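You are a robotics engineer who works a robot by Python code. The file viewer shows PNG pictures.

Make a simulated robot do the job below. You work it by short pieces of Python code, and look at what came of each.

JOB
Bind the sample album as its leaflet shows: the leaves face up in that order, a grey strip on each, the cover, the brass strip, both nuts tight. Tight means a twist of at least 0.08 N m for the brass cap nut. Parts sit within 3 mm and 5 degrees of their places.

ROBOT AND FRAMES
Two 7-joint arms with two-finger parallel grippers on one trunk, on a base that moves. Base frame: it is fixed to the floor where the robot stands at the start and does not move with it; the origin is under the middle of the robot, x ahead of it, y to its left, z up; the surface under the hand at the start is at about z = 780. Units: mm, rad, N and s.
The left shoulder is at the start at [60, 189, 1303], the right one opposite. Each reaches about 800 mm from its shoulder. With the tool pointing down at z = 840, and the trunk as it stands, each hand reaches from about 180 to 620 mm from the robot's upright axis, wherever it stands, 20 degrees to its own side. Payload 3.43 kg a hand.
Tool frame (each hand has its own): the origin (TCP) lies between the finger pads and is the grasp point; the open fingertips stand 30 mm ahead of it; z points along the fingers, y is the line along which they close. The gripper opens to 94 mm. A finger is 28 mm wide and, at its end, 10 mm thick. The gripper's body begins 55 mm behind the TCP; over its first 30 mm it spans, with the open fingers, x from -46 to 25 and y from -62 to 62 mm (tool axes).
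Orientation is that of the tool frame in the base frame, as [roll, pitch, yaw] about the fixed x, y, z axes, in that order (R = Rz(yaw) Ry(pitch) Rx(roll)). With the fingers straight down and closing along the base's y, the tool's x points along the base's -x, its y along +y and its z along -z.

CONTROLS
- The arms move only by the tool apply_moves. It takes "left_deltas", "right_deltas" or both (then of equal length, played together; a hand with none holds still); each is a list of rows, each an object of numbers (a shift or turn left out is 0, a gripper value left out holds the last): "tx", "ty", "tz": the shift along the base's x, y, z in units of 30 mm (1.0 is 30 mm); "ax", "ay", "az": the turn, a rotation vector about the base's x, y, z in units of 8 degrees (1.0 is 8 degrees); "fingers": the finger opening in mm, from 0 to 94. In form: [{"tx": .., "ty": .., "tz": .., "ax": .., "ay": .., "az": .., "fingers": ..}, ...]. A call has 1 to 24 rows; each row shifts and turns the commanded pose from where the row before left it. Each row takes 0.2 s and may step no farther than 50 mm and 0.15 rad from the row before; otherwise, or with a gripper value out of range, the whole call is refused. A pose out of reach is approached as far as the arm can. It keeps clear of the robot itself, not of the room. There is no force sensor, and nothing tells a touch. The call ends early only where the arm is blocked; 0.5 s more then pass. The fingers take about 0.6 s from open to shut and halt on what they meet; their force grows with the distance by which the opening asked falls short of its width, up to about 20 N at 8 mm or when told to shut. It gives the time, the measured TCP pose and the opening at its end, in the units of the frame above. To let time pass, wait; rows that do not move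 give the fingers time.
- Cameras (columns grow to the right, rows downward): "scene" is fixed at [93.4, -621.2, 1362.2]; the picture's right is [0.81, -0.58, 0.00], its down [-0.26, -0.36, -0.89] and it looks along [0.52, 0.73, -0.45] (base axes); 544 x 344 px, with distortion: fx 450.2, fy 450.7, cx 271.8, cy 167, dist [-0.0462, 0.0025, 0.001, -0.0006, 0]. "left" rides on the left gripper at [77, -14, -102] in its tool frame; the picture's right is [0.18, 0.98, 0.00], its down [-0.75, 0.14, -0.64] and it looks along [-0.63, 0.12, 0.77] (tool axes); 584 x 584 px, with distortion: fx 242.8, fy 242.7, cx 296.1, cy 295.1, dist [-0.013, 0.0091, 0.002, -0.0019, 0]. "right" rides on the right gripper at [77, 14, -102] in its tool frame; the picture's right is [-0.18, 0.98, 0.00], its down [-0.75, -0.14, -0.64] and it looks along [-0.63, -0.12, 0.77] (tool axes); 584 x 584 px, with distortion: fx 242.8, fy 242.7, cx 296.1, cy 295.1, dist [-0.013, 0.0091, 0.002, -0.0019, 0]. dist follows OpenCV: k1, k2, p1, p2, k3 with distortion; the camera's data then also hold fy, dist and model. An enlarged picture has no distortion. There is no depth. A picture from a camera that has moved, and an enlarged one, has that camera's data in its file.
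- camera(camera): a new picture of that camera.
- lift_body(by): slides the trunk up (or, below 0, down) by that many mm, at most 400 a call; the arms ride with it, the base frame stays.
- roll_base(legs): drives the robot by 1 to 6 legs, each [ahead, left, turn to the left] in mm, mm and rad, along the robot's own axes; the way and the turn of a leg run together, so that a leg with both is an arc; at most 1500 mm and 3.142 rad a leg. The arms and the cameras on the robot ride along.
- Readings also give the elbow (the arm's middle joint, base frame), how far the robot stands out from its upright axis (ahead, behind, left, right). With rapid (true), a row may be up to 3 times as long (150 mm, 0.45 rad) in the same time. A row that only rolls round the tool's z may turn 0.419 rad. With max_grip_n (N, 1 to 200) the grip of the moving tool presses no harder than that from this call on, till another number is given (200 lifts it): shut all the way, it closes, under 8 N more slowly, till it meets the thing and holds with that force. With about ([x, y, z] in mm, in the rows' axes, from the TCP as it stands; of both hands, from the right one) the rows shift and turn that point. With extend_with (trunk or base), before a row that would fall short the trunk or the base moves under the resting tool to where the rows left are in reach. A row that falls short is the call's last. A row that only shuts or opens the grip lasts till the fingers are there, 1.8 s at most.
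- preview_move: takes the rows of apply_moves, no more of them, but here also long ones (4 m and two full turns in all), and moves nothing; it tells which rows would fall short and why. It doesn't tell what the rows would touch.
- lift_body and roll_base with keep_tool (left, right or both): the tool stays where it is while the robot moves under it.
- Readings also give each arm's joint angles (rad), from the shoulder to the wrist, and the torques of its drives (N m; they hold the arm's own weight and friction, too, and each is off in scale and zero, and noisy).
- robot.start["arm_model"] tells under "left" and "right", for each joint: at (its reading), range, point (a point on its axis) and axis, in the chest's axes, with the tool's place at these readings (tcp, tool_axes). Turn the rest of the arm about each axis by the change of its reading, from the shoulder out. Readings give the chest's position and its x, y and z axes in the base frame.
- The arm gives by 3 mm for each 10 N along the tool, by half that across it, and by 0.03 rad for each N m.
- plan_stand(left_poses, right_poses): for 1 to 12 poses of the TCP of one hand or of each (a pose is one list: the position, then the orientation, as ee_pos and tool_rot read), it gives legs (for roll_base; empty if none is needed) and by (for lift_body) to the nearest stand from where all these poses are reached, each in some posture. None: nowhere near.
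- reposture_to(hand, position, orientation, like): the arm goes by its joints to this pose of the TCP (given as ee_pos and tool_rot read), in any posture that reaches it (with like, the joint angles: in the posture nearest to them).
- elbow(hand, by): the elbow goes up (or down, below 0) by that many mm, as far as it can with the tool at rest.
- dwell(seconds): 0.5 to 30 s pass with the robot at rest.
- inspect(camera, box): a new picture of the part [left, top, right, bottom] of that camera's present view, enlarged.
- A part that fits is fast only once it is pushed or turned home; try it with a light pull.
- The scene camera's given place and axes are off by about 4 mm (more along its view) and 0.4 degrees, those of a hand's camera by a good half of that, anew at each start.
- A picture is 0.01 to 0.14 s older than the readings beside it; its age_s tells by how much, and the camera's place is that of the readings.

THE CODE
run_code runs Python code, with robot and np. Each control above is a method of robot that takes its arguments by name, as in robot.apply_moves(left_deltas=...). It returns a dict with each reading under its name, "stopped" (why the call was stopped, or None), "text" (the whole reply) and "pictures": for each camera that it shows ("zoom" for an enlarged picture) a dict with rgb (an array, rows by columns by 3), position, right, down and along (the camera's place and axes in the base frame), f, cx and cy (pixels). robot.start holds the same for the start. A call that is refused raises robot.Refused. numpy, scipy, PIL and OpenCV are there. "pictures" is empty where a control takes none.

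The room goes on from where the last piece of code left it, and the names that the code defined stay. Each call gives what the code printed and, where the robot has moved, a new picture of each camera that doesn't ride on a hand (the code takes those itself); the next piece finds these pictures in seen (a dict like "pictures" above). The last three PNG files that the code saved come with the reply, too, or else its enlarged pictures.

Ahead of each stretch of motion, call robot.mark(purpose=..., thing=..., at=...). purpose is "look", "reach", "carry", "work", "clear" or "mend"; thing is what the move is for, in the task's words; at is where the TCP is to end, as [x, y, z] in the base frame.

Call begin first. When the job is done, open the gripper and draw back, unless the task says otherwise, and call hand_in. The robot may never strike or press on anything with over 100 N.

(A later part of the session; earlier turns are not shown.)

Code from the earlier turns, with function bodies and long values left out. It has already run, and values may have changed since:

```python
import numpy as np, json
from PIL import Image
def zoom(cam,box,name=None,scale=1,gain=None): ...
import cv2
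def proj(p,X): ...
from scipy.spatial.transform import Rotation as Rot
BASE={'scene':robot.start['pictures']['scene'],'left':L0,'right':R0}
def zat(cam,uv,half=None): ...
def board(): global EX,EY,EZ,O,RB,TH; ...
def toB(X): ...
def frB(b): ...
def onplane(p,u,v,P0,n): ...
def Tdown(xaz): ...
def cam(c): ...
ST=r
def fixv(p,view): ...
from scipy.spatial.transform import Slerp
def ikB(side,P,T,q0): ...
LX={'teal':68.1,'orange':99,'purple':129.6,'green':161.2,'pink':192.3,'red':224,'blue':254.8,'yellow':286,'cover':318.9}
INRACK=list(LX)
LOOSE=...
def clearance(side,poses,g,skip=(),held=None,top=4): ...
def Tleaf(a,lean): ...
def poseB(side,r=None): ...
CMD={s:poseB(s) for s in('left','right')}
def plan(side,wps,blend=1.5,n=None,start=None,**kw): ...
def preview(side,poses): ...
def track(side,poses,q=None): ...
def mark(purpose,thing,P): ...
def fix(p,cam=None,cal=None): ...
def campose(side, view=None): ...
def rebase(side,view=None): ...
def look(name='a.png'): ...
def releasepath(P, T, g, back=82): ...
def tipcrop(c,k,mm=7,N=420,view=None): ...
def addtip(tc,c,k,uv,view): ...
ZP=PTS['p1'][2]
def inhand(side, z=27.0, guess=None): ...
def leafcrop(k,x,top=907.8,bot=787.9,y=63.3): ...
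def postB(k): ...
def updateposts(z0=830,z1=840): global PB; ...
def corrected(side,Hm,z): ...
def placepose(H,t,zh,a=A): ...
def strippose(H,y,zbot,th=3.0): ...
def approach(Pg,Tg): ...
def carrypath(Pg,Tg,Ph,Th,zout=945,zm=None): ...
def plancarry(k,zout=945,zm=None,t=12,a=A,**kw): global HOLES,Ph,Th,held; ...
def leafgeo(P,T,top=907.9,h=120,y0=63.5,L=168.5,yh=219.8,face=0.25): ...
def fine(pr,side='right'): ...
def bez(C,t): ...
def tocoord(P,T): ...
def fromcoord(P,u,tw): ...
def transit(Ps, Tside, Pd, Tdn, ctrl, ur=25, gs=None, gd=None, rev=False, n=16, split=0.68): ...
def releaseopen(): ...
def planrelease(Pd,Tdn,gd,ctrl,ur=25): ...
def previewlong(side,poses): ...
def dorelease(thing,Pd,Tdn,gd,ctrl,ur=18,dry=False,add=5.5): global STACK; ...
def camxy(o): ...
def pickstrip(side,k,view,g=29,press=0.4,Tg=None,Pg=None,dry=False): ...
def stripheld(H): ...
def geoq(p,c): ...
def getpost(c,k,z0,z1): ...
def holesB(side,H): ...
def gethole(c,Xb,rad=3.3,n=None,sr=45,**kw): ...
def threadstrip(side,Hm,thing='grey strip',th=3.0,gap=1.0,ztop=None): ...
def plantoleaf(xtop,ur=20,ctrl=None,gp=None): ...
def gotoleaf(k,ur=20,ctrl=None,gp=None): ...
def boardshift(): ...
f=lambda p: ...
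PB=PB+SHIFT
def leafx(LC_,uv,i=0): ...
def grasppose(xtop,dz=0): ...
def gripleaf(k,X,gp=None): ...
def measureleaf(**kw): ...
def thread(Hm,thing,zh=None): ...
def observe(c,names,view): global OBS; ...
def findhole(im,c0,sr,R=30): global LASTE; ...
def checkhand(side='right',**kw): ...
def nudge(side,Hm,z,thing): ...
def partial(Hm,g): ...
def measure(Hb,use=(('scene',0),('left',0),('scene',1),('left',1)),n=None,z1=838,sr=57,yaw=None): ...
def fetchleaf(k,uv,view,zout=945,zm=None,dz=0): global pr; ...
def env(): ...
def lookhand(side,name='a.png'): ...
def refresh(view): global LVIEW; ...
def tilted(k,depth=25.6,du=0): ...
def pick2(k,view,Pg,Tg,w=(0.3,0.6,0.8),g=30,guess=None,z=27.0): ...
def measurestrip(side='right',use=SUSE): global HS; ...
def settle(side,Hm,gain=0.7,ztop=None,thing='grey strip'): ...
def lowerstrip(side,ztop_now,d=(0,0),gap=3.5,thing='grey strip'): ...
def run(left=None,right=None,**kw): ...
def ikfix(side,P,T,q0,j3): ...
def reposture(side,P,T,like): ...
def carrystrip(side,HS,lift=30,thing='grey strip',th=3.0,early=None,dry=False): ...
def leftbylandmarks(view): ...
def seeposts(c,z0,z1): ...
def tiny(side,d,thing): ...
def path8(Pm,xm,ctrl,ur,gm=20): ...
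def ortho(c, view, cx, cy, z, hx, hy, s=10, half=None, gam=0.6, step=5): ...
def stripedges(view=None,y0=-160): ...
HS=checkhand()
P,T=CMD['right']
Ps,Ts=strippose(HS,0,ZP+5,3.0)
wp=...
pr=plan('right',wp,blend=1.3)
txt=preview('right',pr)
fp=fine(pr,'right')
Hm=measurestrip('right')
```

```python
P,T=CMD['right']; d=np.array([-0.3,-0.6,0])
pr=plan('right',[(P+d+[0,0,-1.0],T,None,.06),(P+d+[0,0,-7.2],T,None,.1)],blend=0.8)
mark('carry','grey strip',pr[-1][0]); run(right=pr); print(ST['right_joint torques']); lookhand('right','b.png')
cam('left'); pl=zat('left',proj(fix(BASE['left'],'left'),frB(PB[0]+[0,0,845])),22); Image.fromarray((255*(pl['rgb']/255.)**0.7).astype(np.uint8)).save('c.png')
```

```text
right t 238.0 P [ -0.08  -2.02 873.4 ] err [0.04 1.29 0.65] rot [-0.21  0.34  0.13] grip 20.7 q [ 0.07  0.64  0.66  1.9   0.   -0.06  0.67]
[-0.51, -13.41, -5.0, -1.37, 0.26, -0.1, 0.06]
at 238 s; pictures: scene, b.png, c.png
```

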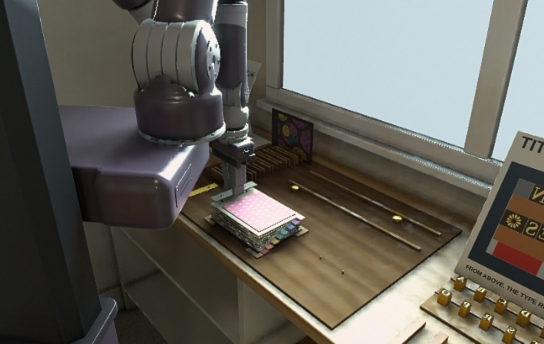

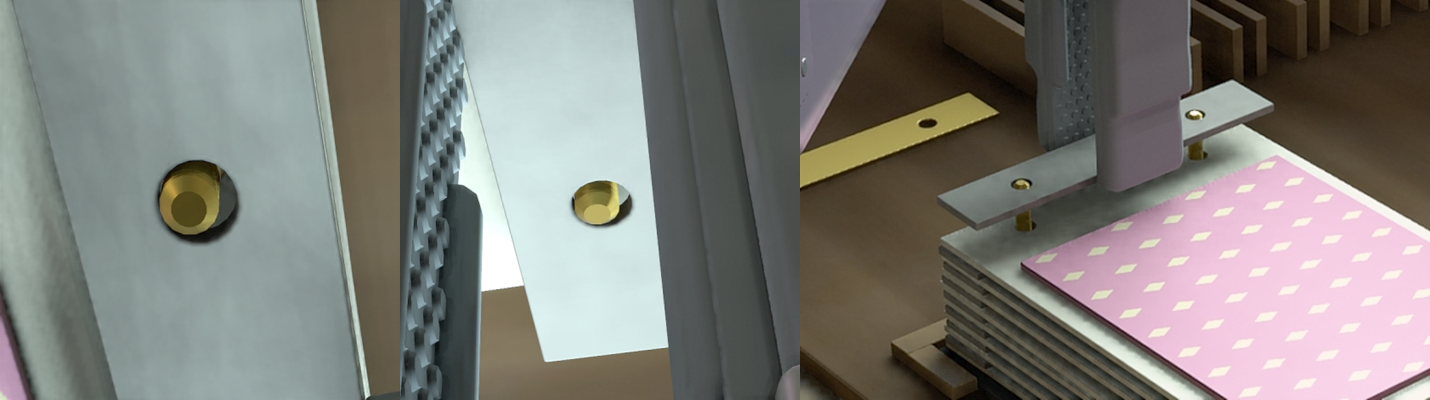

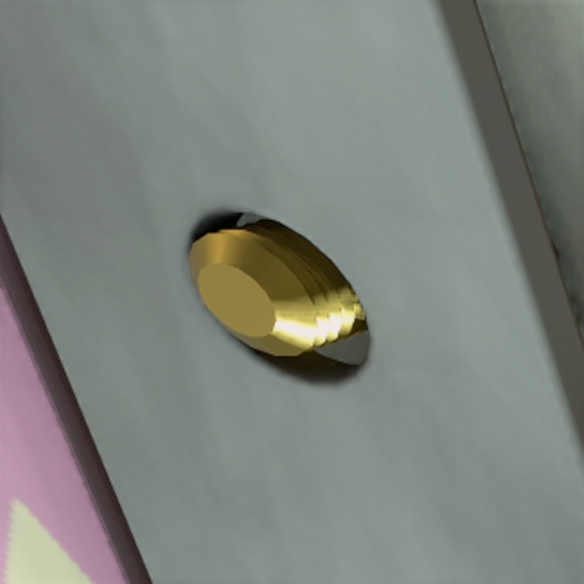

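```python
r=lowerstrip('right',845.4,d=(0,-0.4),gap=2.6); print(ST['right_joint torques']); HS2,_=inhand('right',z=26.4,guess=HS[:,0]) ; print(campose('right')[0])
```

```text
right t 238.7 P [  0.63  -3.09 870.  ] err [0.74 0.62 1.64] rot [-0.15  0.23  0.13] grip 20.7 q [ 0.07  0.65  0.67  1.89  0.   -0.06  0.67]
[-0.1, -10.89, -4.34, -0.92, 0.51, -0.14, -0.15]
in hand [ 35.27  -0.14  26.4  -34.38  -0.17  26.4 ] spacing 69.65 z by spacing 26.80
[  0.27  -2.29 869.55]
at 239 s; pictures: scene, a.png
```

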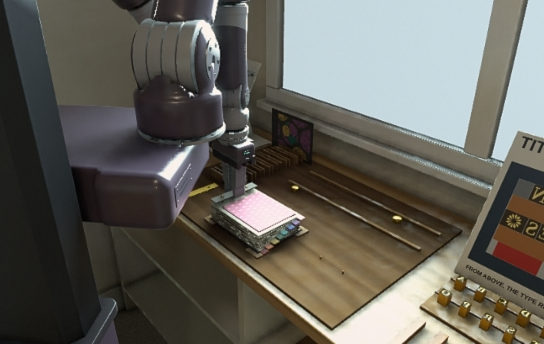

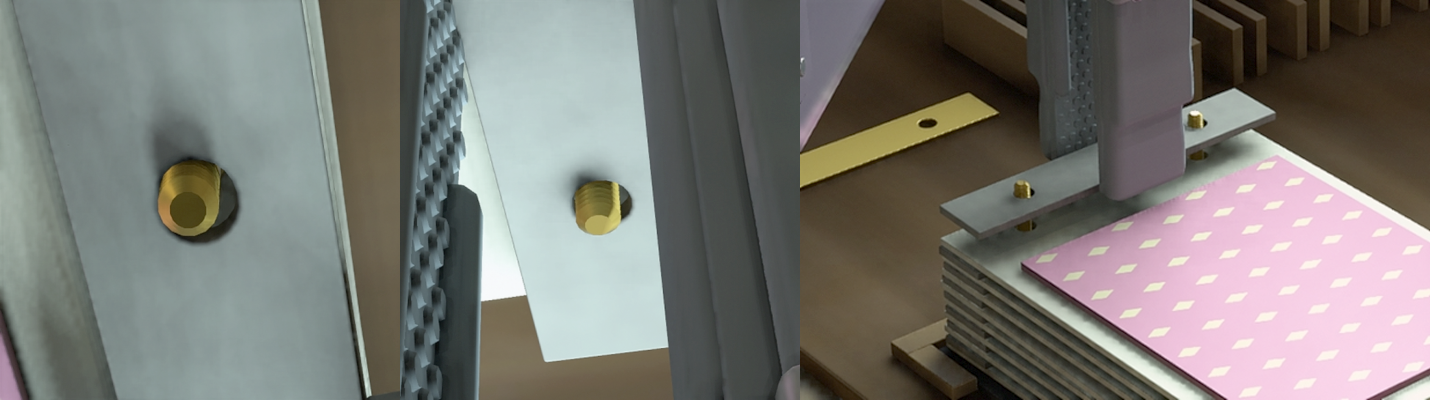

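```python
tiny('right',(0,-1.0,0.2),'grey strip'); print(ST['right_joint torques']); lookhand('right'); print(campose('right')[0])
```

```text
right t 239.2 P [  0.53  -3.08 870.  ] err [0.64 1.63 1.44] rot [-0.15  0.23  0.13] grip 20.7 q [ 0.07  0.65  0.67  1.89 -0.01 -0.07  0.68]
[-0.13, -11.36, -3.76, -0.65, 0.36, 0.08, -0.01]
[  0.18  -2.36 869.56]
at 239 s; pictures: scene, a.png
```

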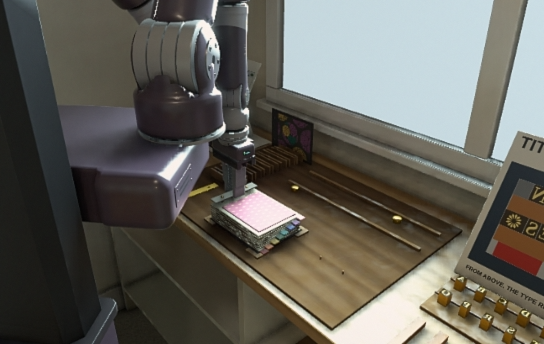

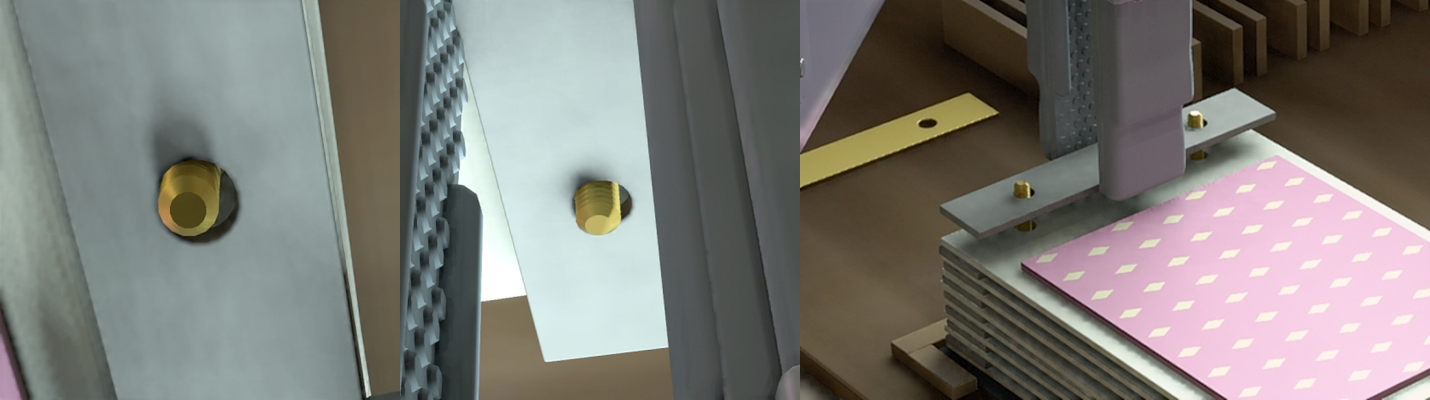

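```python
P,T=CMD['right']; robot.mark(purpose='mend',thing='grey strip',at=[float(x) for x in frB(P+[0,0,3])]); run(right=[(P+[0,0,1.8],T,0),(P+[0,0,3],T,0)]); print(ST['right_joint torques']); lookhand('right'); print(campose('right')[0])
```

```text
right t 239.9 P [  0.82  -3.21 872.1 ] err [0.93 1.51 0.54] rot [-0.15  0.34  0.13] grip 20.7 q [ 0.08  0.64  0.67  1.9  -0.01 -0.07  0.67]
[-0.07, -12.61, -4.84, -0.68, 0.47, 0.18, -0.05]
[  0.72  -5.04 870.85]
at 240 s; pictures: scene, a.png
```

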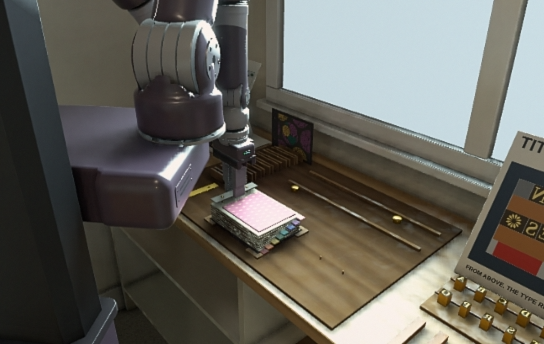

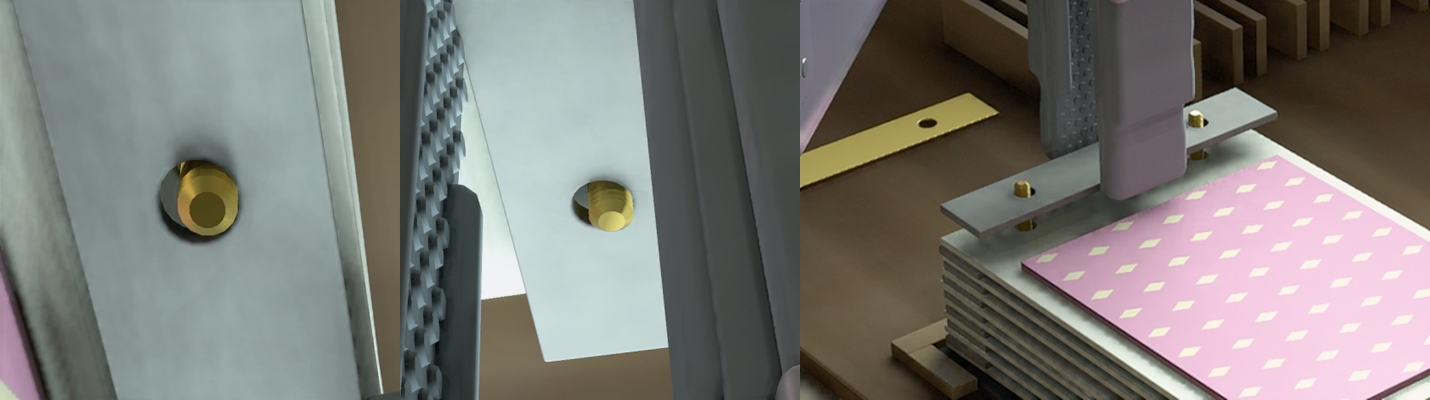

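```python
P,T=CMD['right']; d=np.array([-0.5,1.5,-0.3]); run(right=[(P+d*0.7,T,0),(P+d,T,0)]); lookhand('right'); print(campose('right')[0])
```

```text
right t 240.6 P [ -1.76  -2.87 872.6 ] err [-1.15  0.34  1.34] rot [-0.21  0.34  0.13] grip 20.7 q [ 0.07  0.67  0.63  1.92 -0.   -0.07  0.67]
[ -1.15  -2.75 869.85]
at 241 s; pictures: scene, a.png
```

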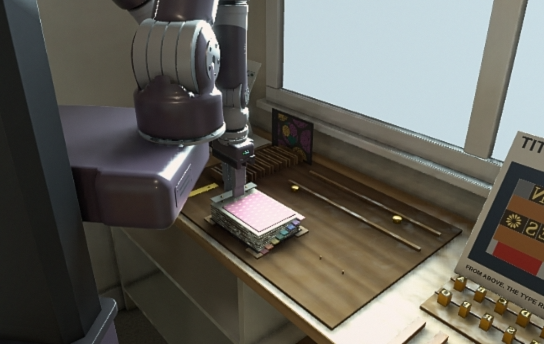

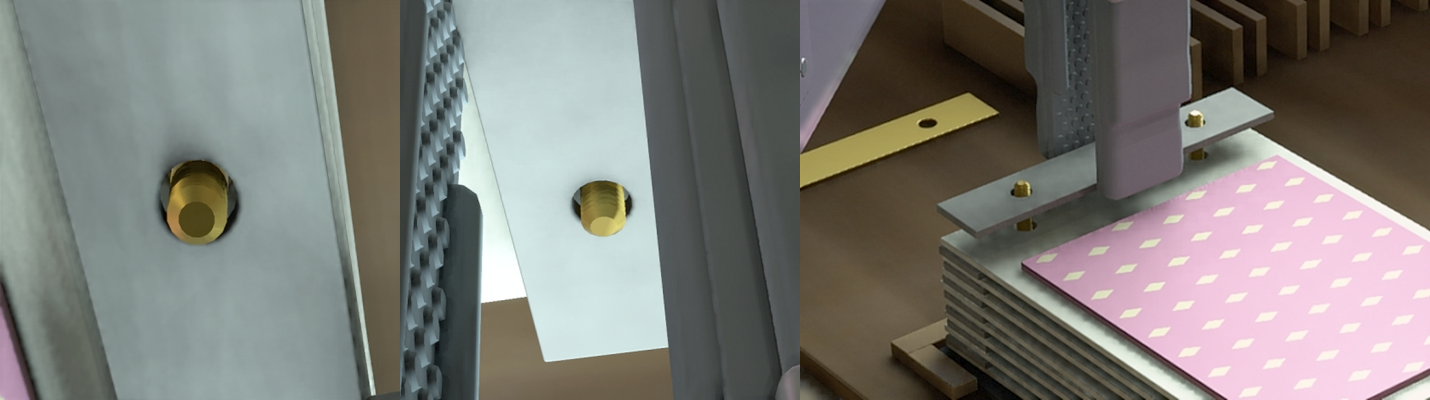

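```python
P,T=CMD['right']; d=np.array([0,0,-3.3]); mark('carry','grey strip',P+d); run(right=[(P+d*0.5,T,0),(P+d,T,0)]); print(ST['right_joint torques']); lookhand('right'); print(campose('right')[0])
```

```text
right t 241.7 P [ -0.58  -4.18 867.  ] err [ 0.04 -0.97 -0.96] rot [-0.15  0.34  0.13] grip 20.7 q [ 0.08  0.68  0.63  1.92 -0.01 -0.08  0.67]
[0.01, -12.53, -4.47, -1.16, 0.36, 0.31, 0.09]
[ -1.23  -4.97 868.85]
at 242 s; pictures: scene, a.png
```

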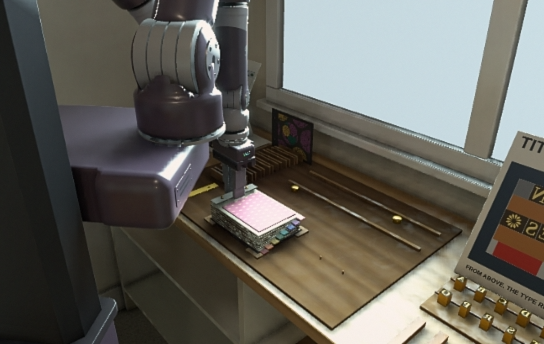

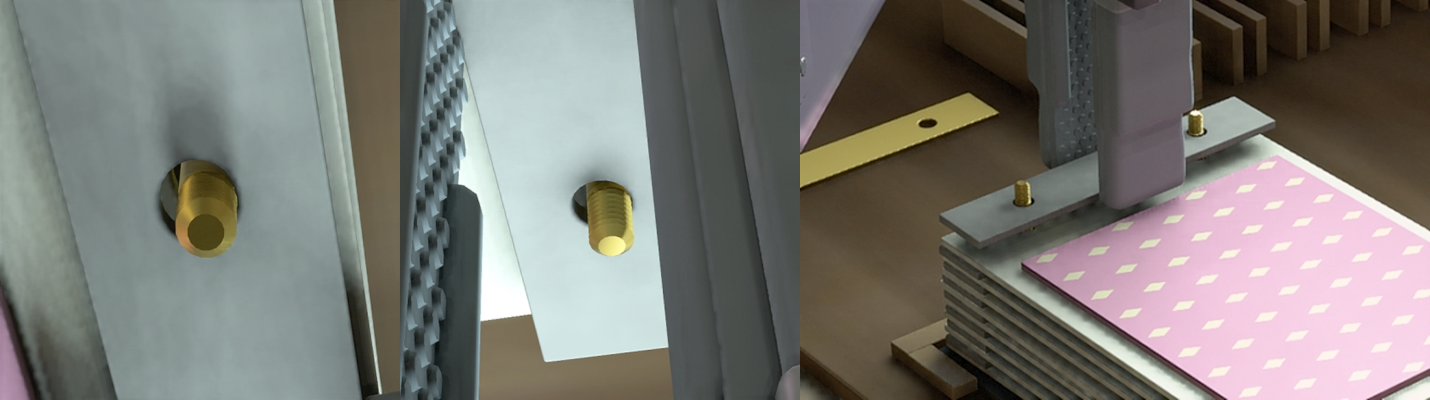

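```python
def sideview(c,view,x,cy,cz,hy,hz,s=5,gam=0.5,step=10):
    b=fix(BASE[c],c)
    cs=np.array([proj(b,frB((x,cy+a*hy,cz+d*hz))) for a in(-1,1) for d in(-1,1)]); u=(cs.max(0)+cs.min(0))/2; e=(cs.max(0)-cs.min(0))/2
    p=zat(c,u,int(max(e[0],e[1]*(1.6 if c=='scene' else 1))+4)); q=fixv(p,view) if view else fix(p)
    ys=cy+hy-np.arange(int(2*hy*s))/s; zs=cz+hz-np.arange(int(2*hz*s))/s
    ZZ,YY=np.meshgrid(zs,ys,indexing='ij'); W=frB((0,0,0))+np.stack([x+0*YY,YY,ZZ],-1)@RB.T
    uv=proj(q,W).astype(np.float32); im=cv2.remap(p['rgb'],uv[...,0],uv[...,1],cv2.INTER_CUBIC); raw=im.copy()
    im=(255*(im/255.)**gam).astype(np.uint8)
    for z in np.arange(np.ceil((cz-hz)/step)*step,cz+hz,step):
        r_=int((cz+hz-z)*s); cv2.line(im,(0,r_),(12,r_),(255,0,0),1); cv2.putText(im,'%g'%z,(14,r_+4),0,0.4,(255,255,0),1)
    for y in np.arange(np.ceil((cy-hy)/step)*step,cy+hy,step):
        c_=int((cy+hy-y)*s); cv2.line(im,(c_,0),(c_,12),(255,0,0),1); cv2.putText(im,'%g'%y,(c_-12,24),0,0.4,(255,0,0),1)
    return im,raw,ys,zs
cam('scene'); im,raw,ys,zs=sideview('scene',None,317.6,145,855,110,80); Image.fromarray(im).save('a.png')
print(LX)
```

```text
{'teal': 68.1, 'orange': 99, 'purple': 129.6, 'green': 161.2, 'pink': 192.3, 'red': 224, 'blue': 254.8, 'yellow': 286, 'cover': 318.9}
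at 242 s; pictures: a.png
```

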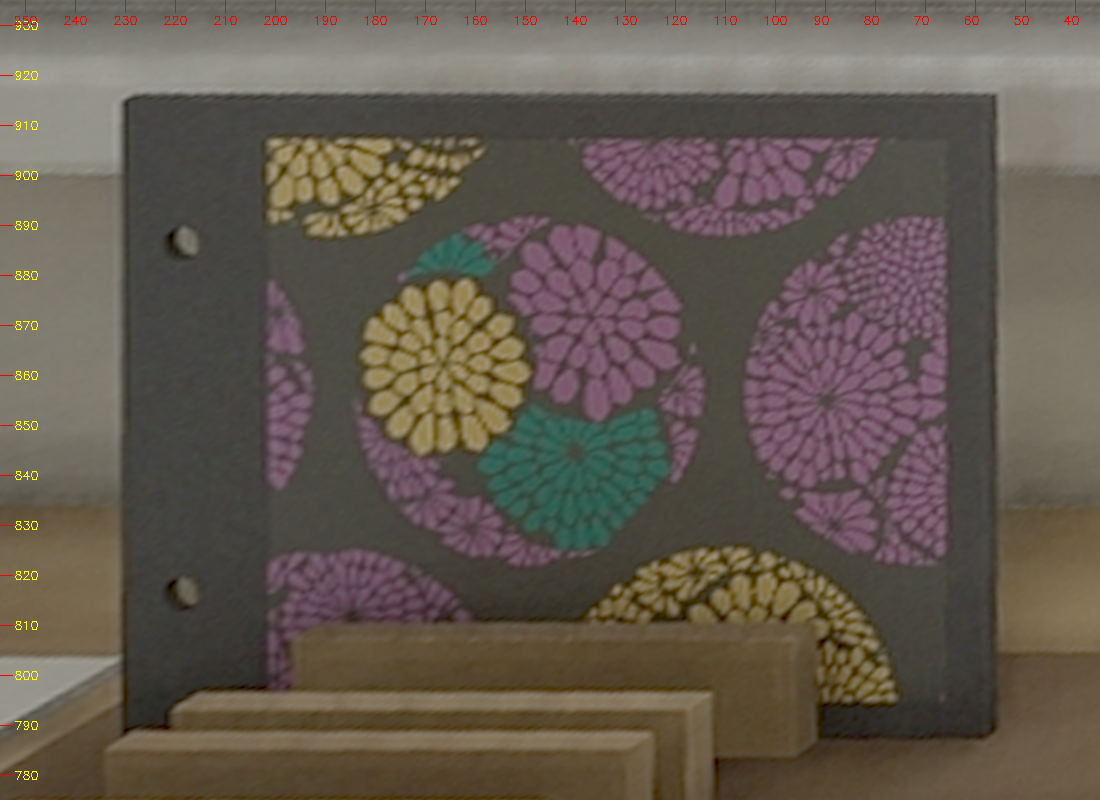

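```python
for a_,zt in((57,899),(60,901),(54,896)):
    Pg=np.array([319.,91,zt]); Tg=Tleaf(a_,0)
    pr=plantoleaf(319,20,None,(Pg,Tg)); ap=plan('right',approach(Pg,Tg),blend=1.5,start=(pr[-1][0],pr[-1][1],16))
    print(a_,len(pr),preview('right',pr) if len(pr)<=24 else previewlong('right',pr),'|',previewlong('right',pr+ap))
    print('  ',clearance('right',[p[:2] for p in pr],[p[2] for p in pr],top=3)); print('  ',clearance('right',[p[:2] for p in ap],16,skip=('cover',),top=4))
    tr=track('right',pr+ap); print('  q grasp',tr[-1])
    hd,HO=leafgeo(Pg,Tg,top=915.8,h=128,y0=58,L=172.3,yh=218.5,face=1.5)
    for t in(12,9):
        Ph_,Th_=placepose(HO,t,ZP+9,a_); cp=plan('right',carrypath(Pg,Tg,Ph_,Th_),blend=1.5,start=(Pg,Tg,0)); t2=track('right',cp,tr[-1][:7]); print('  place',t,Ph_,t2[-1],'min J5',t2[:,4].min(),'err',t2[:,7].max())
        Pb_=Ph_+[0,-84,-15]; print('   withdrawn',ikB('right',Pb_,Th_,t2[-1][:7]))
```

```text
57 16 every row is in reach | every row is in reach
   [(('tip', 'stack'), np.float64(11.1), 0), (('tip', 'post1'), np.float64(20.8), 0), (('tip', 'post2'), np.float64(21.7), 0)]
   [(('body', 'sill'), np.float64(6.5), 7), (('body', 'frame'), np.float64(10.0), 3), (('finger', 'sill'), np.float64(18.0), 5), (('wrist', 'frame'), np.float64(18.3), 7)]
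  q grasp [ 0.57  1.63  0.03  0.61 -1.95 -1.09  1.02  0.    0.48]
  place 12 [  47.05 -126.51  884.67] [ 1.05  1.53  0.07  1.38 -2.48 -1.52  1.79  0.    0.38] min J5 -2.480740988105596 err 0.0001577876500128803
   withdrawn (array([ 1.24,  1.65,  0.02,  1.17, -2.66, -1.67,  1.83]), np.float64(0.0003129032908695917), np.float64(0.19911950709629833))
  place 9 [  47.05 -127.8   878.13] [ 1.06  1.59  0.06  1.32 -2.48 -1.57  1.76  0.    0.38] min J5 -2.478922839584802 err 0.00016763539193270498
   withdrawn (array([ 1.25,  1.72, -0.  ,  1.1 , -2.66, -1.73,  1.81]), np.float64(0.000383067360628476), np.float64(0.20519984006205005))
60 16 every row is in reach | every row is in reach
   [(('tip', 'stack'), np.float64(11.3), 0), (('tip', 'post1'), np.float64(20.8), 0), (('tip', 'post2'), np.float64(21.7), 0)]
   [(('body', 'sill'), np.float64(5.3), 7), (('body', 'frame'), np.float64(10.0), 2), (('wrist', 'frame'), np.float64(16.7), 7), (('finger', 'sill'), np.float64(18.0), 5)]
  q grasp [ 0.58  1.66  0.02  0.59 -1.9  -1.13  0.99  0.    0.47]
  place 12 [  49.05 -126.51  884.67] [ 1.07  1.52  0.08  1.4  -2.45 -1.5   1.77  0.    0.41] min J5 -2.447357571016042 err 0.000141032636214961
   withdrawn (array([ 1.26,  1.63,  0.03,  1.19, -2.63, -1.64,  1.82]), np.float64(0.0002762724339012566), np.float64(0.23036831797280044))
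  place 9 [  49.05 -127.8   878.13] [ 1.08  1.57  0.07  1.34 -2.45 -1.55  1.75  0.    0.42] min J5 -2.446316164803599 err 0.0001486684800229789
   withdrawn (array([ 1.27,  1.7 ,  0.01,  1.12, -2.63, -1.7 ,  1.8 ]), np.float64(0.0003315988150053656), np.float64(0.23619494041081301))
54 16 every row is in reach | every row is in reach
   [(('tip', 'stack'), np.float64(11.0), 0), (('tip', 'post1'), np.float64(20.8), 0), (('tip', 'post2'), np.float64(21.7), 0)]
   [(('body', 'sill'), np.float64(6.7), 7), (('body', 'frame'), np.float64(10.0), 3), (('finger', 'sill'), np.float64(18.0), 5), (('wrist', 'frame'), np.float64(19.5), 7)]
  q grasp [ 0.56  1.61  0.03  0.62 -1.99 -1.06  1.05  0.    0.49]
  place 12 [  44.05 -126.51  884.67] [ 1.04  1.54  0.07  1.36 -2.51 -1.54  1.8   0.    0.35] min J5 -2.513819186288497 err 0.00017623804090314006
   withdrawn (array([ 1.22,  1.66,  0.01,  1.15, -2.7 , -1.69,  1.83]), np.float64(0.00035264483932080865), np.float64(0.16703859098909435))
  place 9 [  44.05 -127.8   878.13] [ 1.04  1.6   0.05  1.3  -2.51 -1.59  1.77  0.    0.35] min J5 -2.511512921211454 err 0.0001884381755831966
   withdrawn (array([ 1.23,  1.73, -0.01,  1.09, -2.69, -1.75,  1.81]), np.float64(0.0004365466399756961), np.float64(0.17309076866510065))
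at 242 s; pictures: scene
```

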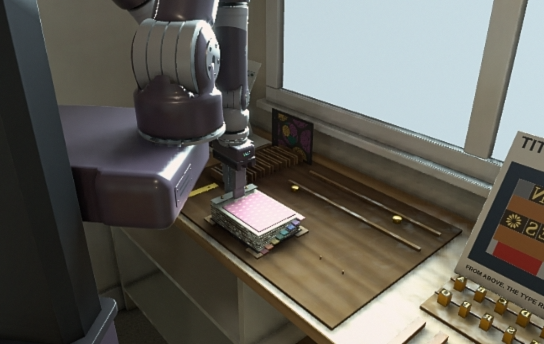

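```python
AC=57; PgC=np.array([319.,88,899]); TgC=Tleaf(AC,0)
gotoleaf('cover',20,None,(PgC,TgC))
ims,LC_=leafcrop('cover',319,top=915.8,y=58)
Image.fromarray(np.hstack(ims+[cv2.resize((255*(BASE['right']['rgb']/255.)**0.6).astype(np.uint8),(360,360))])).save('b.png'); look()
```

```text
18 every row is in reach [(('tip', 'stack'), np.float64(11.1), 0), (('tip', 'post1'), np.float64(20.8), 0), (('tip', 'post2'), np.float64(21.7), 0), (('body', 'wall'), np.float64(33.0), 15), (('finger', 'post1'), np.float64(33.4), 0), (('finger', 'post2'), np.float64(33.9), 0)]
right t 247.3 P [317.07 -39.01 982.  ] err [-1.93 -1.21  1.3 ] rot [-0.16  0.05 -0.11] grip 15.6 q [ 0.81  1.36 -0.12  1.11 -2.04 -1.22  0.85]
at 247 s; pictures: scene, b.png, a.png
```

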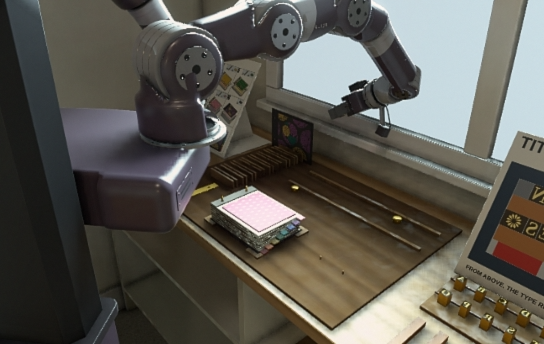

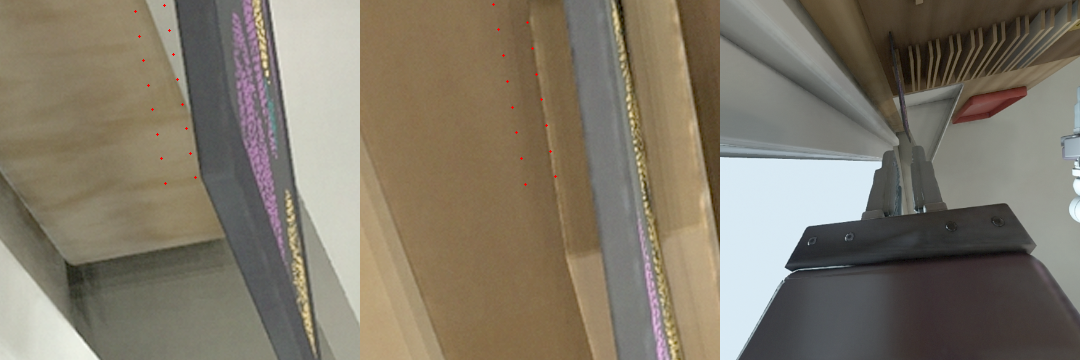

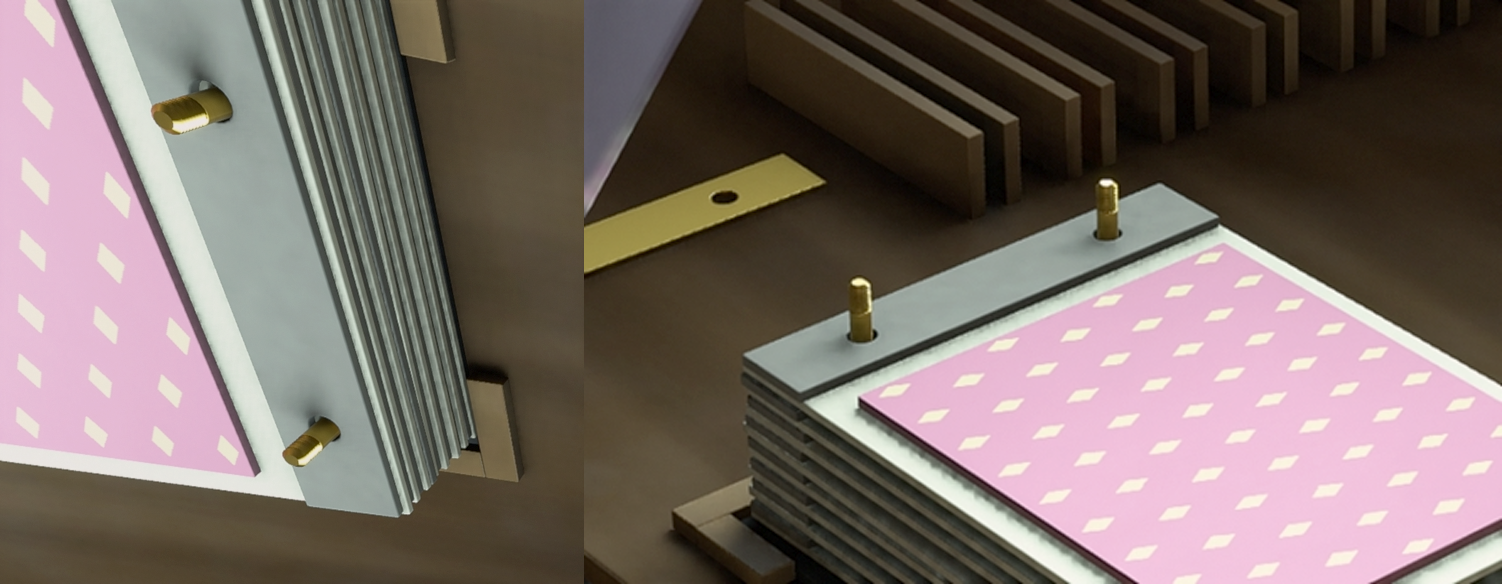

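```python
def edgept(LC_,i,uv,y=58):
    p,u0,s,N=LC_[i]; return toB(onplane(fix(p),*(u0+(np.array(uv)-N/2)/s),frB((0,y,0)),EY))
for i,uv in((0,(202,178)),(0,(233,172)),(1,(236,185)),(1,(269,180))): print(edgept(LC_,i,uv))
print(campose('right')[0],CMD['right'][0],ST['chest position'])
p=zoom('right',[250,40,340,230],'b.png',2,0.55)
```

```text
[317.16  58.   915.97]
[314.54  58.   915.96]
[316.75  58.   827.2 ]
[313.98  58.   827.44]
[316.16 -38.61 981.05] [319.  -37.8 980.7] [181.7, 55.6, 1209.2]
at 247 s; pictures: b.png
```

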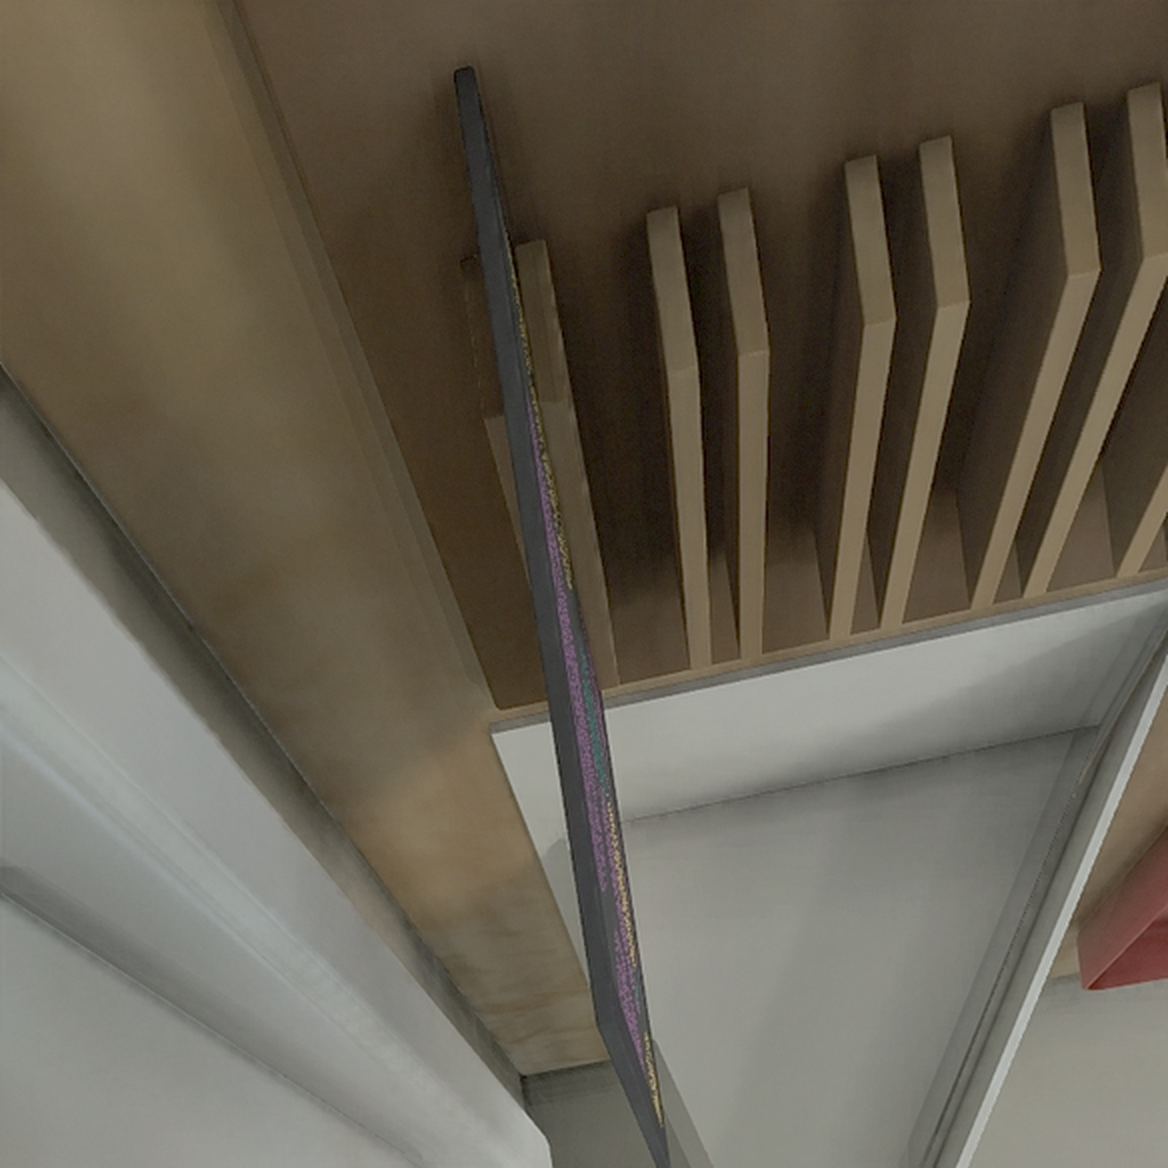

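```python
PgC=np.array([315.8,88.5,899]); gripleaf('cover',None,(PgC,TgC)); print(ST['right_joint torques'])
```

```text
8 every row is in reach [(('body', 'sill'), np.float64(6.5), 7), (('body', 'frame'), np.float64(13.2), 3), (('wrist', 'frame'), np.float64(21.0), 7), (('finger', 'sill'), np.float64(21.2), 5), (('tip', 'sill'), np.float64(26.2), 3), (('wrist', 'sill'), np.float64(33.8), 7)]
right t 249.7 P [319.3   86.41 898.6 ] err [ 3.5  -2.09 -0.4 ] rot [-0.16  0.3   0.05] grip 6.5 q [ 0.58  1.66 -0.14  0.79 -1.93 -1.08  0.97]
[-0.12, -21.51, -8.79, -5.03, 0.99, -0.37, -0.05]
at 250 s; pictures: scene, b.png
```

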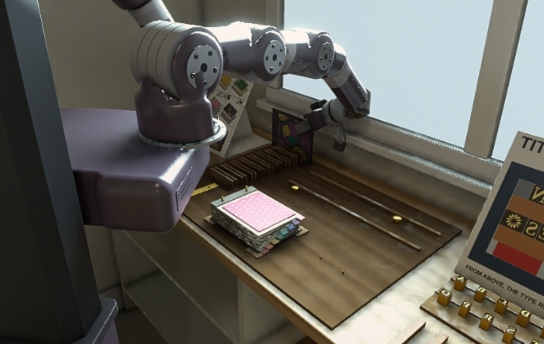

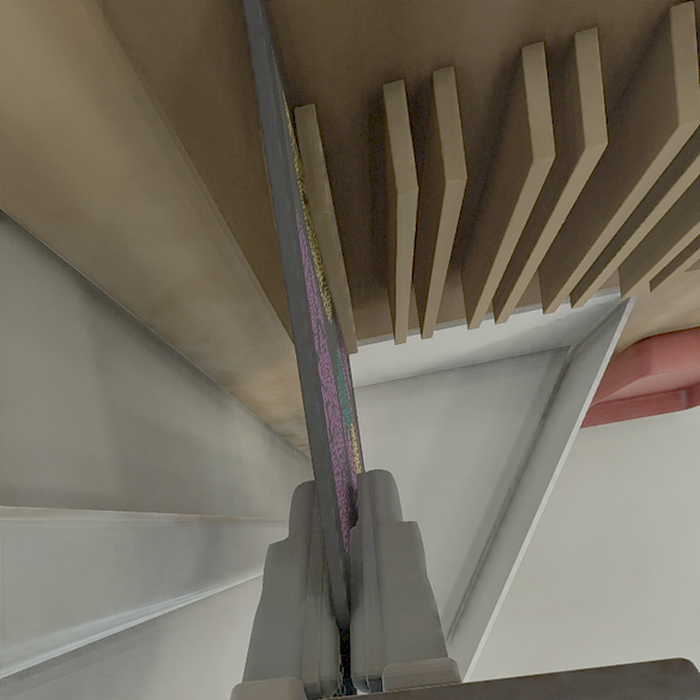

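```python
Pa=(poseB('right')[0]+campose('right')[0]+CMD['right'][0])/3; Pa[0]=(poseB('right')[0][0]+campose('right')[0][0])/2; print(Pa,campose('right')[0]); CMD['right']=(Pa,TgC)
held,HOLES=leafgeo(Pa,TgC,top=915.8,h=128,y0=58,L=172.3,yh=218.5,face=1.4); held[:,1]=np.sign(held[:,1])*1.5
INRACK.remove('cover') if 'cover' in INRACK else None
for t in(9,10,11,12):
    Pr,Tr=placepose(HOLES,t,840.6,AC)
    print(t,Pr,[clearance('right',[(Pr,Tr)],g_,held=held,top=4) for g_ in(6.5,22)])
LOOSE['fences']=((55,330),(90,194),(780,810.5))
tC=10.5; Ph,Th=placepose(HOLES,tC,ZP+9,AC)
sl=Slerp([0,1],Rot.from_matrix([TgC,Th])); S_=lambda f: sl(f).as_matrix()
wp=[(Pa+[0,-6,30],TgC,None,.4),(Pa+[-25,-45,52],S_(0.1),None,.9),(np.array([200,-80,945.]),S_(0.52)),(np.array([100,-128,915.]),S_(0.9)),(Ph+[0,0,14],Th),(Ph,Th,None,.4)]
pr=plan('right',wp,blend=1.5); print(len(pr),Ph,preview('right',pr)); fp=fine(pr)
print(clearance('right',fp[:8],6.5,held=held,skip=('fences','board'),top=4)); print(clearance('right',fp[7:-5],6.5,held=held,top=7)); print([np.round(p[0]-Pa,1) for p in fp[:9]])
```

```text
[319.1   87.53 899.14] [318.89  87.68 899.82]
9 [  47.19 -131.24  862.47] [[(('held', 'post2'), np.float64(-0.8), 0), (('held', 'post1'), np.float64(-0.5), 0), (('held', 'stack'), np.float64(3.9), 0), (('finger', 'stack'), np.float64(8.3), 0)], [(('held', 'post2'), np.float64(-0.8), 0), (('held', 'post1'), np.float64(-0.5), 0), (('finger', 'stack'), np.float64(0.6), 0), (('tip', 'stack'), np.float64(1.8), 0)]]
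10 [  47.19 -130.84  864.72] [[(('held', 'post2'), np.float64(-0.8), 0), (('held', 'post1'), np.float64(-0.5), 0), (('held', 'stack'), np.float64(3.7), 0), (('finger', 'stack'), np.float64(10.4), 0)], [(('held', 'post2'), np.float64(-0.8), 0), (('held', 'post1'), np.float64(-0.5), 0), (('finger', 'stack'), np.float64(2.8), 0), (('tip', 'stack'), np.float64(3.5), 0)]]
11 [  47.19 -130.4   866.96] [[(('held', 'post2'), np.float64(-0.8), 0), (('held', 'post1'), np.float64(-0.5), 0), (('held', 'stack'), np.float64(3.5), 0), (('finger', 'stack'), np.float64(12.6), 0)], [(('held', 'post2'), np.float64(-0.8), 0), (('held', 'post1'), np.float64(-0.5), 0), (('held', 'stack'), np.float64(3.5), 0), (('finger', 'stack'), np.float64(5.0), 0)]]
12 [  47.19 -129.92  869.2 ] [[(('held', 'post2'), np.float64(-0.8), 0), (('held', 'post1'), np.float64(-0.5), 0), (('held', 'stack'), np.float64(3.2), 0), (('tip', 'stack'), np.float64(14.6), 0)], [(('held', 'post2'), np.float64(-0.8), 0), (('held', 'post1'), np.float64(-0.5), 0), (('held', 'stack'), np.float64(3.2), 0), (('tip', 'stack'), np.float64(7.0), 0)]]
17 [  47.19 -130.63  881.94] every row is in reach
[(('body', 'sill'), np.float64(9.2), 0), (('body', 'frame'), np.float64(9.9), 1), (('wrist', 'frame'), np.float64(19.9), 0), (('finger', 'sill'), np.float64(22.7), 1)]
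[(('held', 'post2'), np.float64(18.8), 16), (('held', 'post1'), np.float64(22.6), 21), (('held', 'fences'), np.float64(23.9), 0), (('held', 'stack'), np.float64(28.7), 15), (('body', 'frame'), np.float64(32.6), 0), (('held', 'rail2'), np.float64(40.2), 0), (('wrist', 'wall'), np.float64(44.8), 0)]
[array([ 0. , -0.5,  2.5]), array([ 0., -1.,  5.]), array([-0. , -2.4, 12. ]), array([-0. , -3.8, 19. ]), array([-3.3, -9.9, 26.7]), array([ -6.5, -15.9,  34.5]), array([-14.7, -28.4,  41.1]), array([-22.8, -40.9,  47.7]), array([-31.9, -53.3,  49.3])]
at 250 s; pictures: scene
```

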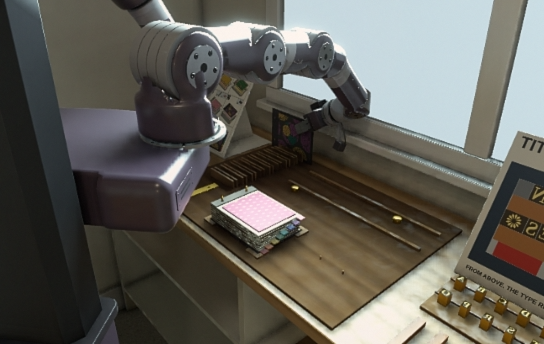

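```python
wp=[(Pa+[0,-12,44],TgC,None,.45),(Pa+[-30,-52,58],S_(0.1),None,.9),(np.array([200,-80,945.]),S_(0.52)),(np.array([100,-128,915.]),S_(0.9)),(Ph+[0,0,14],Th),(Ph,Th,None,.4)]
pr=plan('right',wp,blend=1.4); txt=preview('right',pr); print(len(pr),txt); fp=fine(pr)
print([np.round(p[0]-Pa,1) for p in pr[:5]]); cl=clearance('right',fp[7:-5],6.5,held=held,top=5); print(cl)
if 'every row' in txt and cl[0][1]>5 and abs(pr[2][0][0]-Pa[0])<1.5:
    mark('carry','cover',Ph); run(right=pr); LMVIEW='left28'; Hm=measureleaf(); look('b.png')
```

```text
17 every row is in reach
[array([-0. , -1.7,  6.3]), array([-0. , -6.3, 23.1]), array([ -2.3, -13.7,  40.2]), array([-17.9, -35.8,  52.3]), array([-37.7, -61.9,  56.6])]
[(('held', 'post2'), np.float64(19.0), 17), (('held', 'post1'), np.float64(23.5), 21), (('held', 'stack'), np.float64(28.0), 15), (('body', 'frame'), np.float64(28.2), 0), (('held', 'fences'), np.float64(28.6), 0)]
at 250 s; pictures: scene
```

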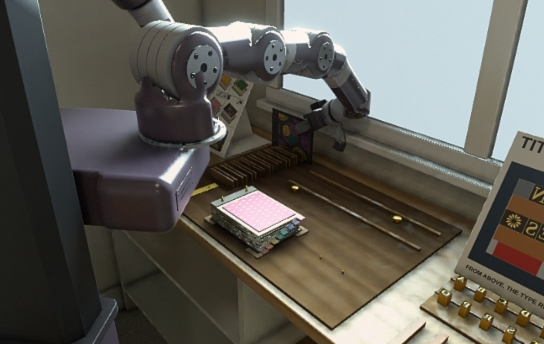

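```python
mark('carry','cover',Ph); run(right=pr); LMVIEW='left28'; look('b.png'); Hm=measureleaf()
```

```text
right t 253.7 P [  47.02 -129.39  881.  ] err [-0.17  1.24 -0.94] rot [-0.02 -0.18 -0.09] grip 6.5 q [ 1.06  1.51  0.13  1.34 -2.48 -1.54  1.77]
left28 n 2 cost 0.7 TCP [-16.7  138.72 905.06] corr [0.31 0.32 0.32] [-0.01 -0.03  0.07] vs cmd [ 0.3  -1.28  0.06] [ 0.14 -0.    0.27]
left post 0 -0.38
left post 1 -0.38
off [0.63 1.75 0.63 1.56] z [857.39 857.62] planned [856.7 856.7] res [-0.12  0.23  0.08 -0.06  0.14 -0.21 -0.09  0.03  0.27  0.  ]
at 254 s; pictures: scene, b.png, a.png
```

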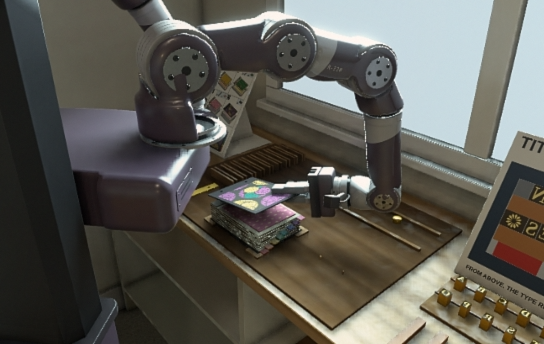

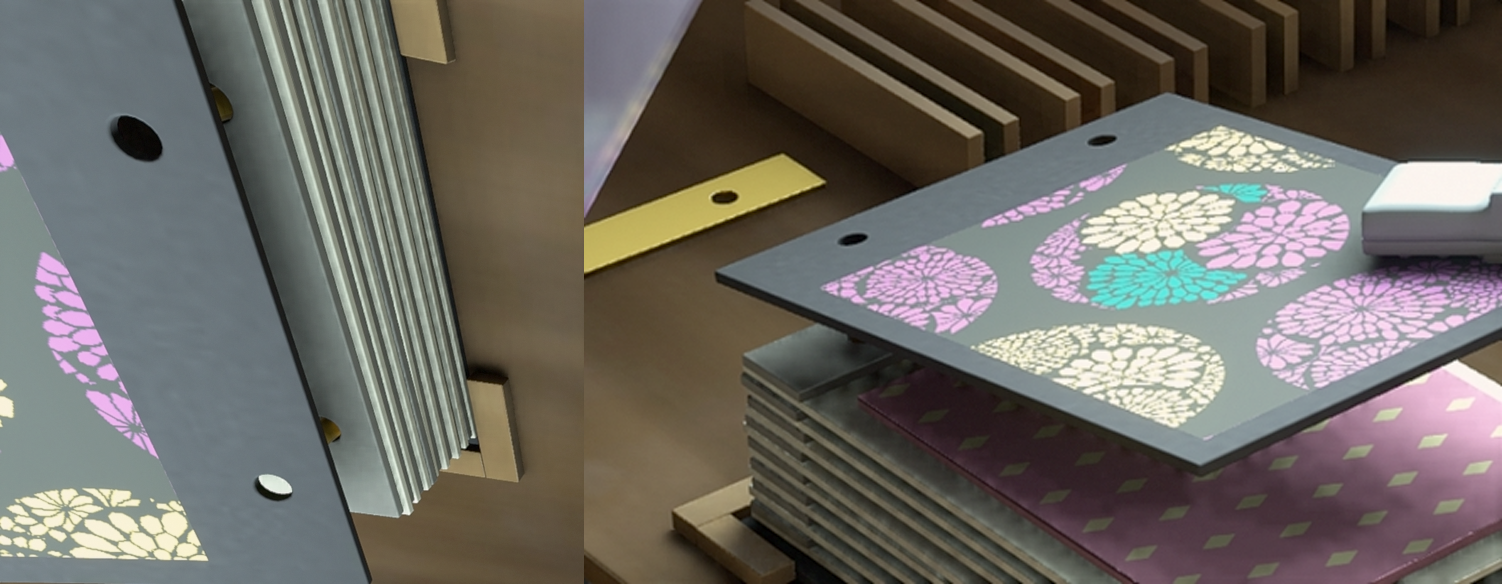

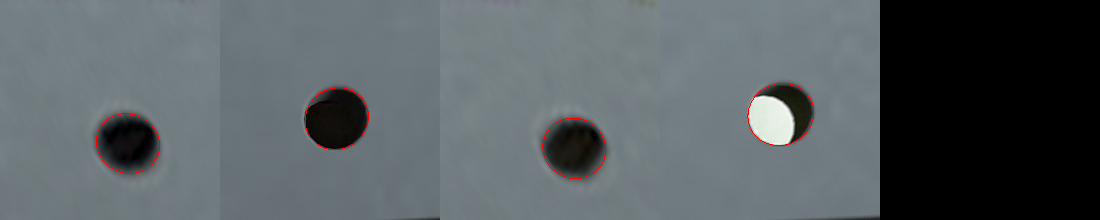

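```python
Ht=Hm.copy(); Ht[:,1]-=0.4
settle('right',Ht,0.8,ztop=ZP+5.6,thing='cover'); LMVIEW='left29'; Hm=measureleaf()
```

```text
right t 254.4 P [  46.99 -130.79  876.2 ] err [ 0.03  0.74 -1.54] rot [ 0.04 -0.27 -0.21] grip 6.5 q [ 1.07  1.52  0.13  1.32 -2.49 -1.55  1.77]
left29 n 2 cost 0.6 TCP [-16.55 138.67 905.02] corr [0.25 0.32 0.37] [-0.01 -0.03  0.06] vs cmd [ 0.45 -1.33  0.02] [0.13 0.   0.28]
left post 0 -0.43
left post 1 -0.41
off [1.46 1.04 1.46 0.76] z [853.39 853.64] planned [852.49 852.49] res [-0.13  0.35  0.01 -0.19  0.08 -0.11 -0.07 -0.11  0.3   0.  ]
at 254 s; pictures: scene, a.png
```

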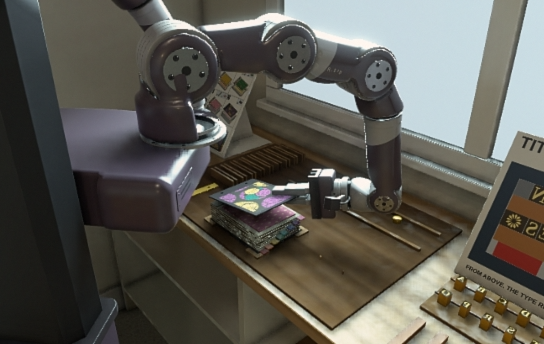

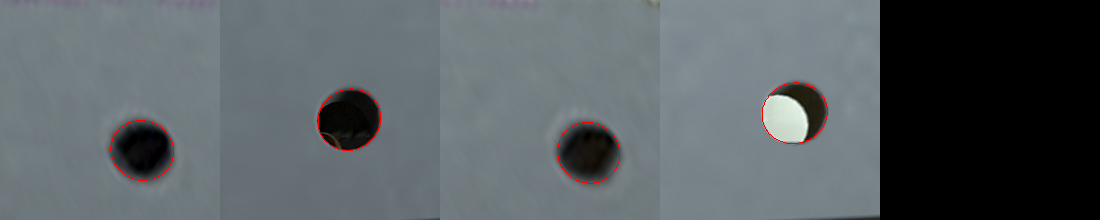

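```python
tiny('right',(-1.25,-0.4,-1.5),'cover'); LMVIEW='left30'; Hm=measureleaf()
```

```text
right t 255.2 P [  45.07 -129.91  874.5 ] err [-0.65  2.02 -1.74] rot [ 0.04 -0.27 -0.21] grip 6.5 q [ 1.07  1.52  0.13  1.33 -2.49 -1.54  1.77]
left30 n 2 cost 0.8 TCP [-16.63 138.68 905.04] corr [0.36 0.31 0.33] [-0.01 -0.03  0.07] vs cmd [ 0.37 -1.32  0.04] [0.14 0.01 0.27]
left post 0 -0.39
left post 1 -0.41
off [-0.62  1.09 -0.62  0.76] z [852.05 852.32] planned [850.99 850.99] res [ 0.01  0.56 -0.31 -0.43 -0.27  0.12  0.15 -0.4   0.33  0.  ]
at 255 s; pictures: scene, a.png
```

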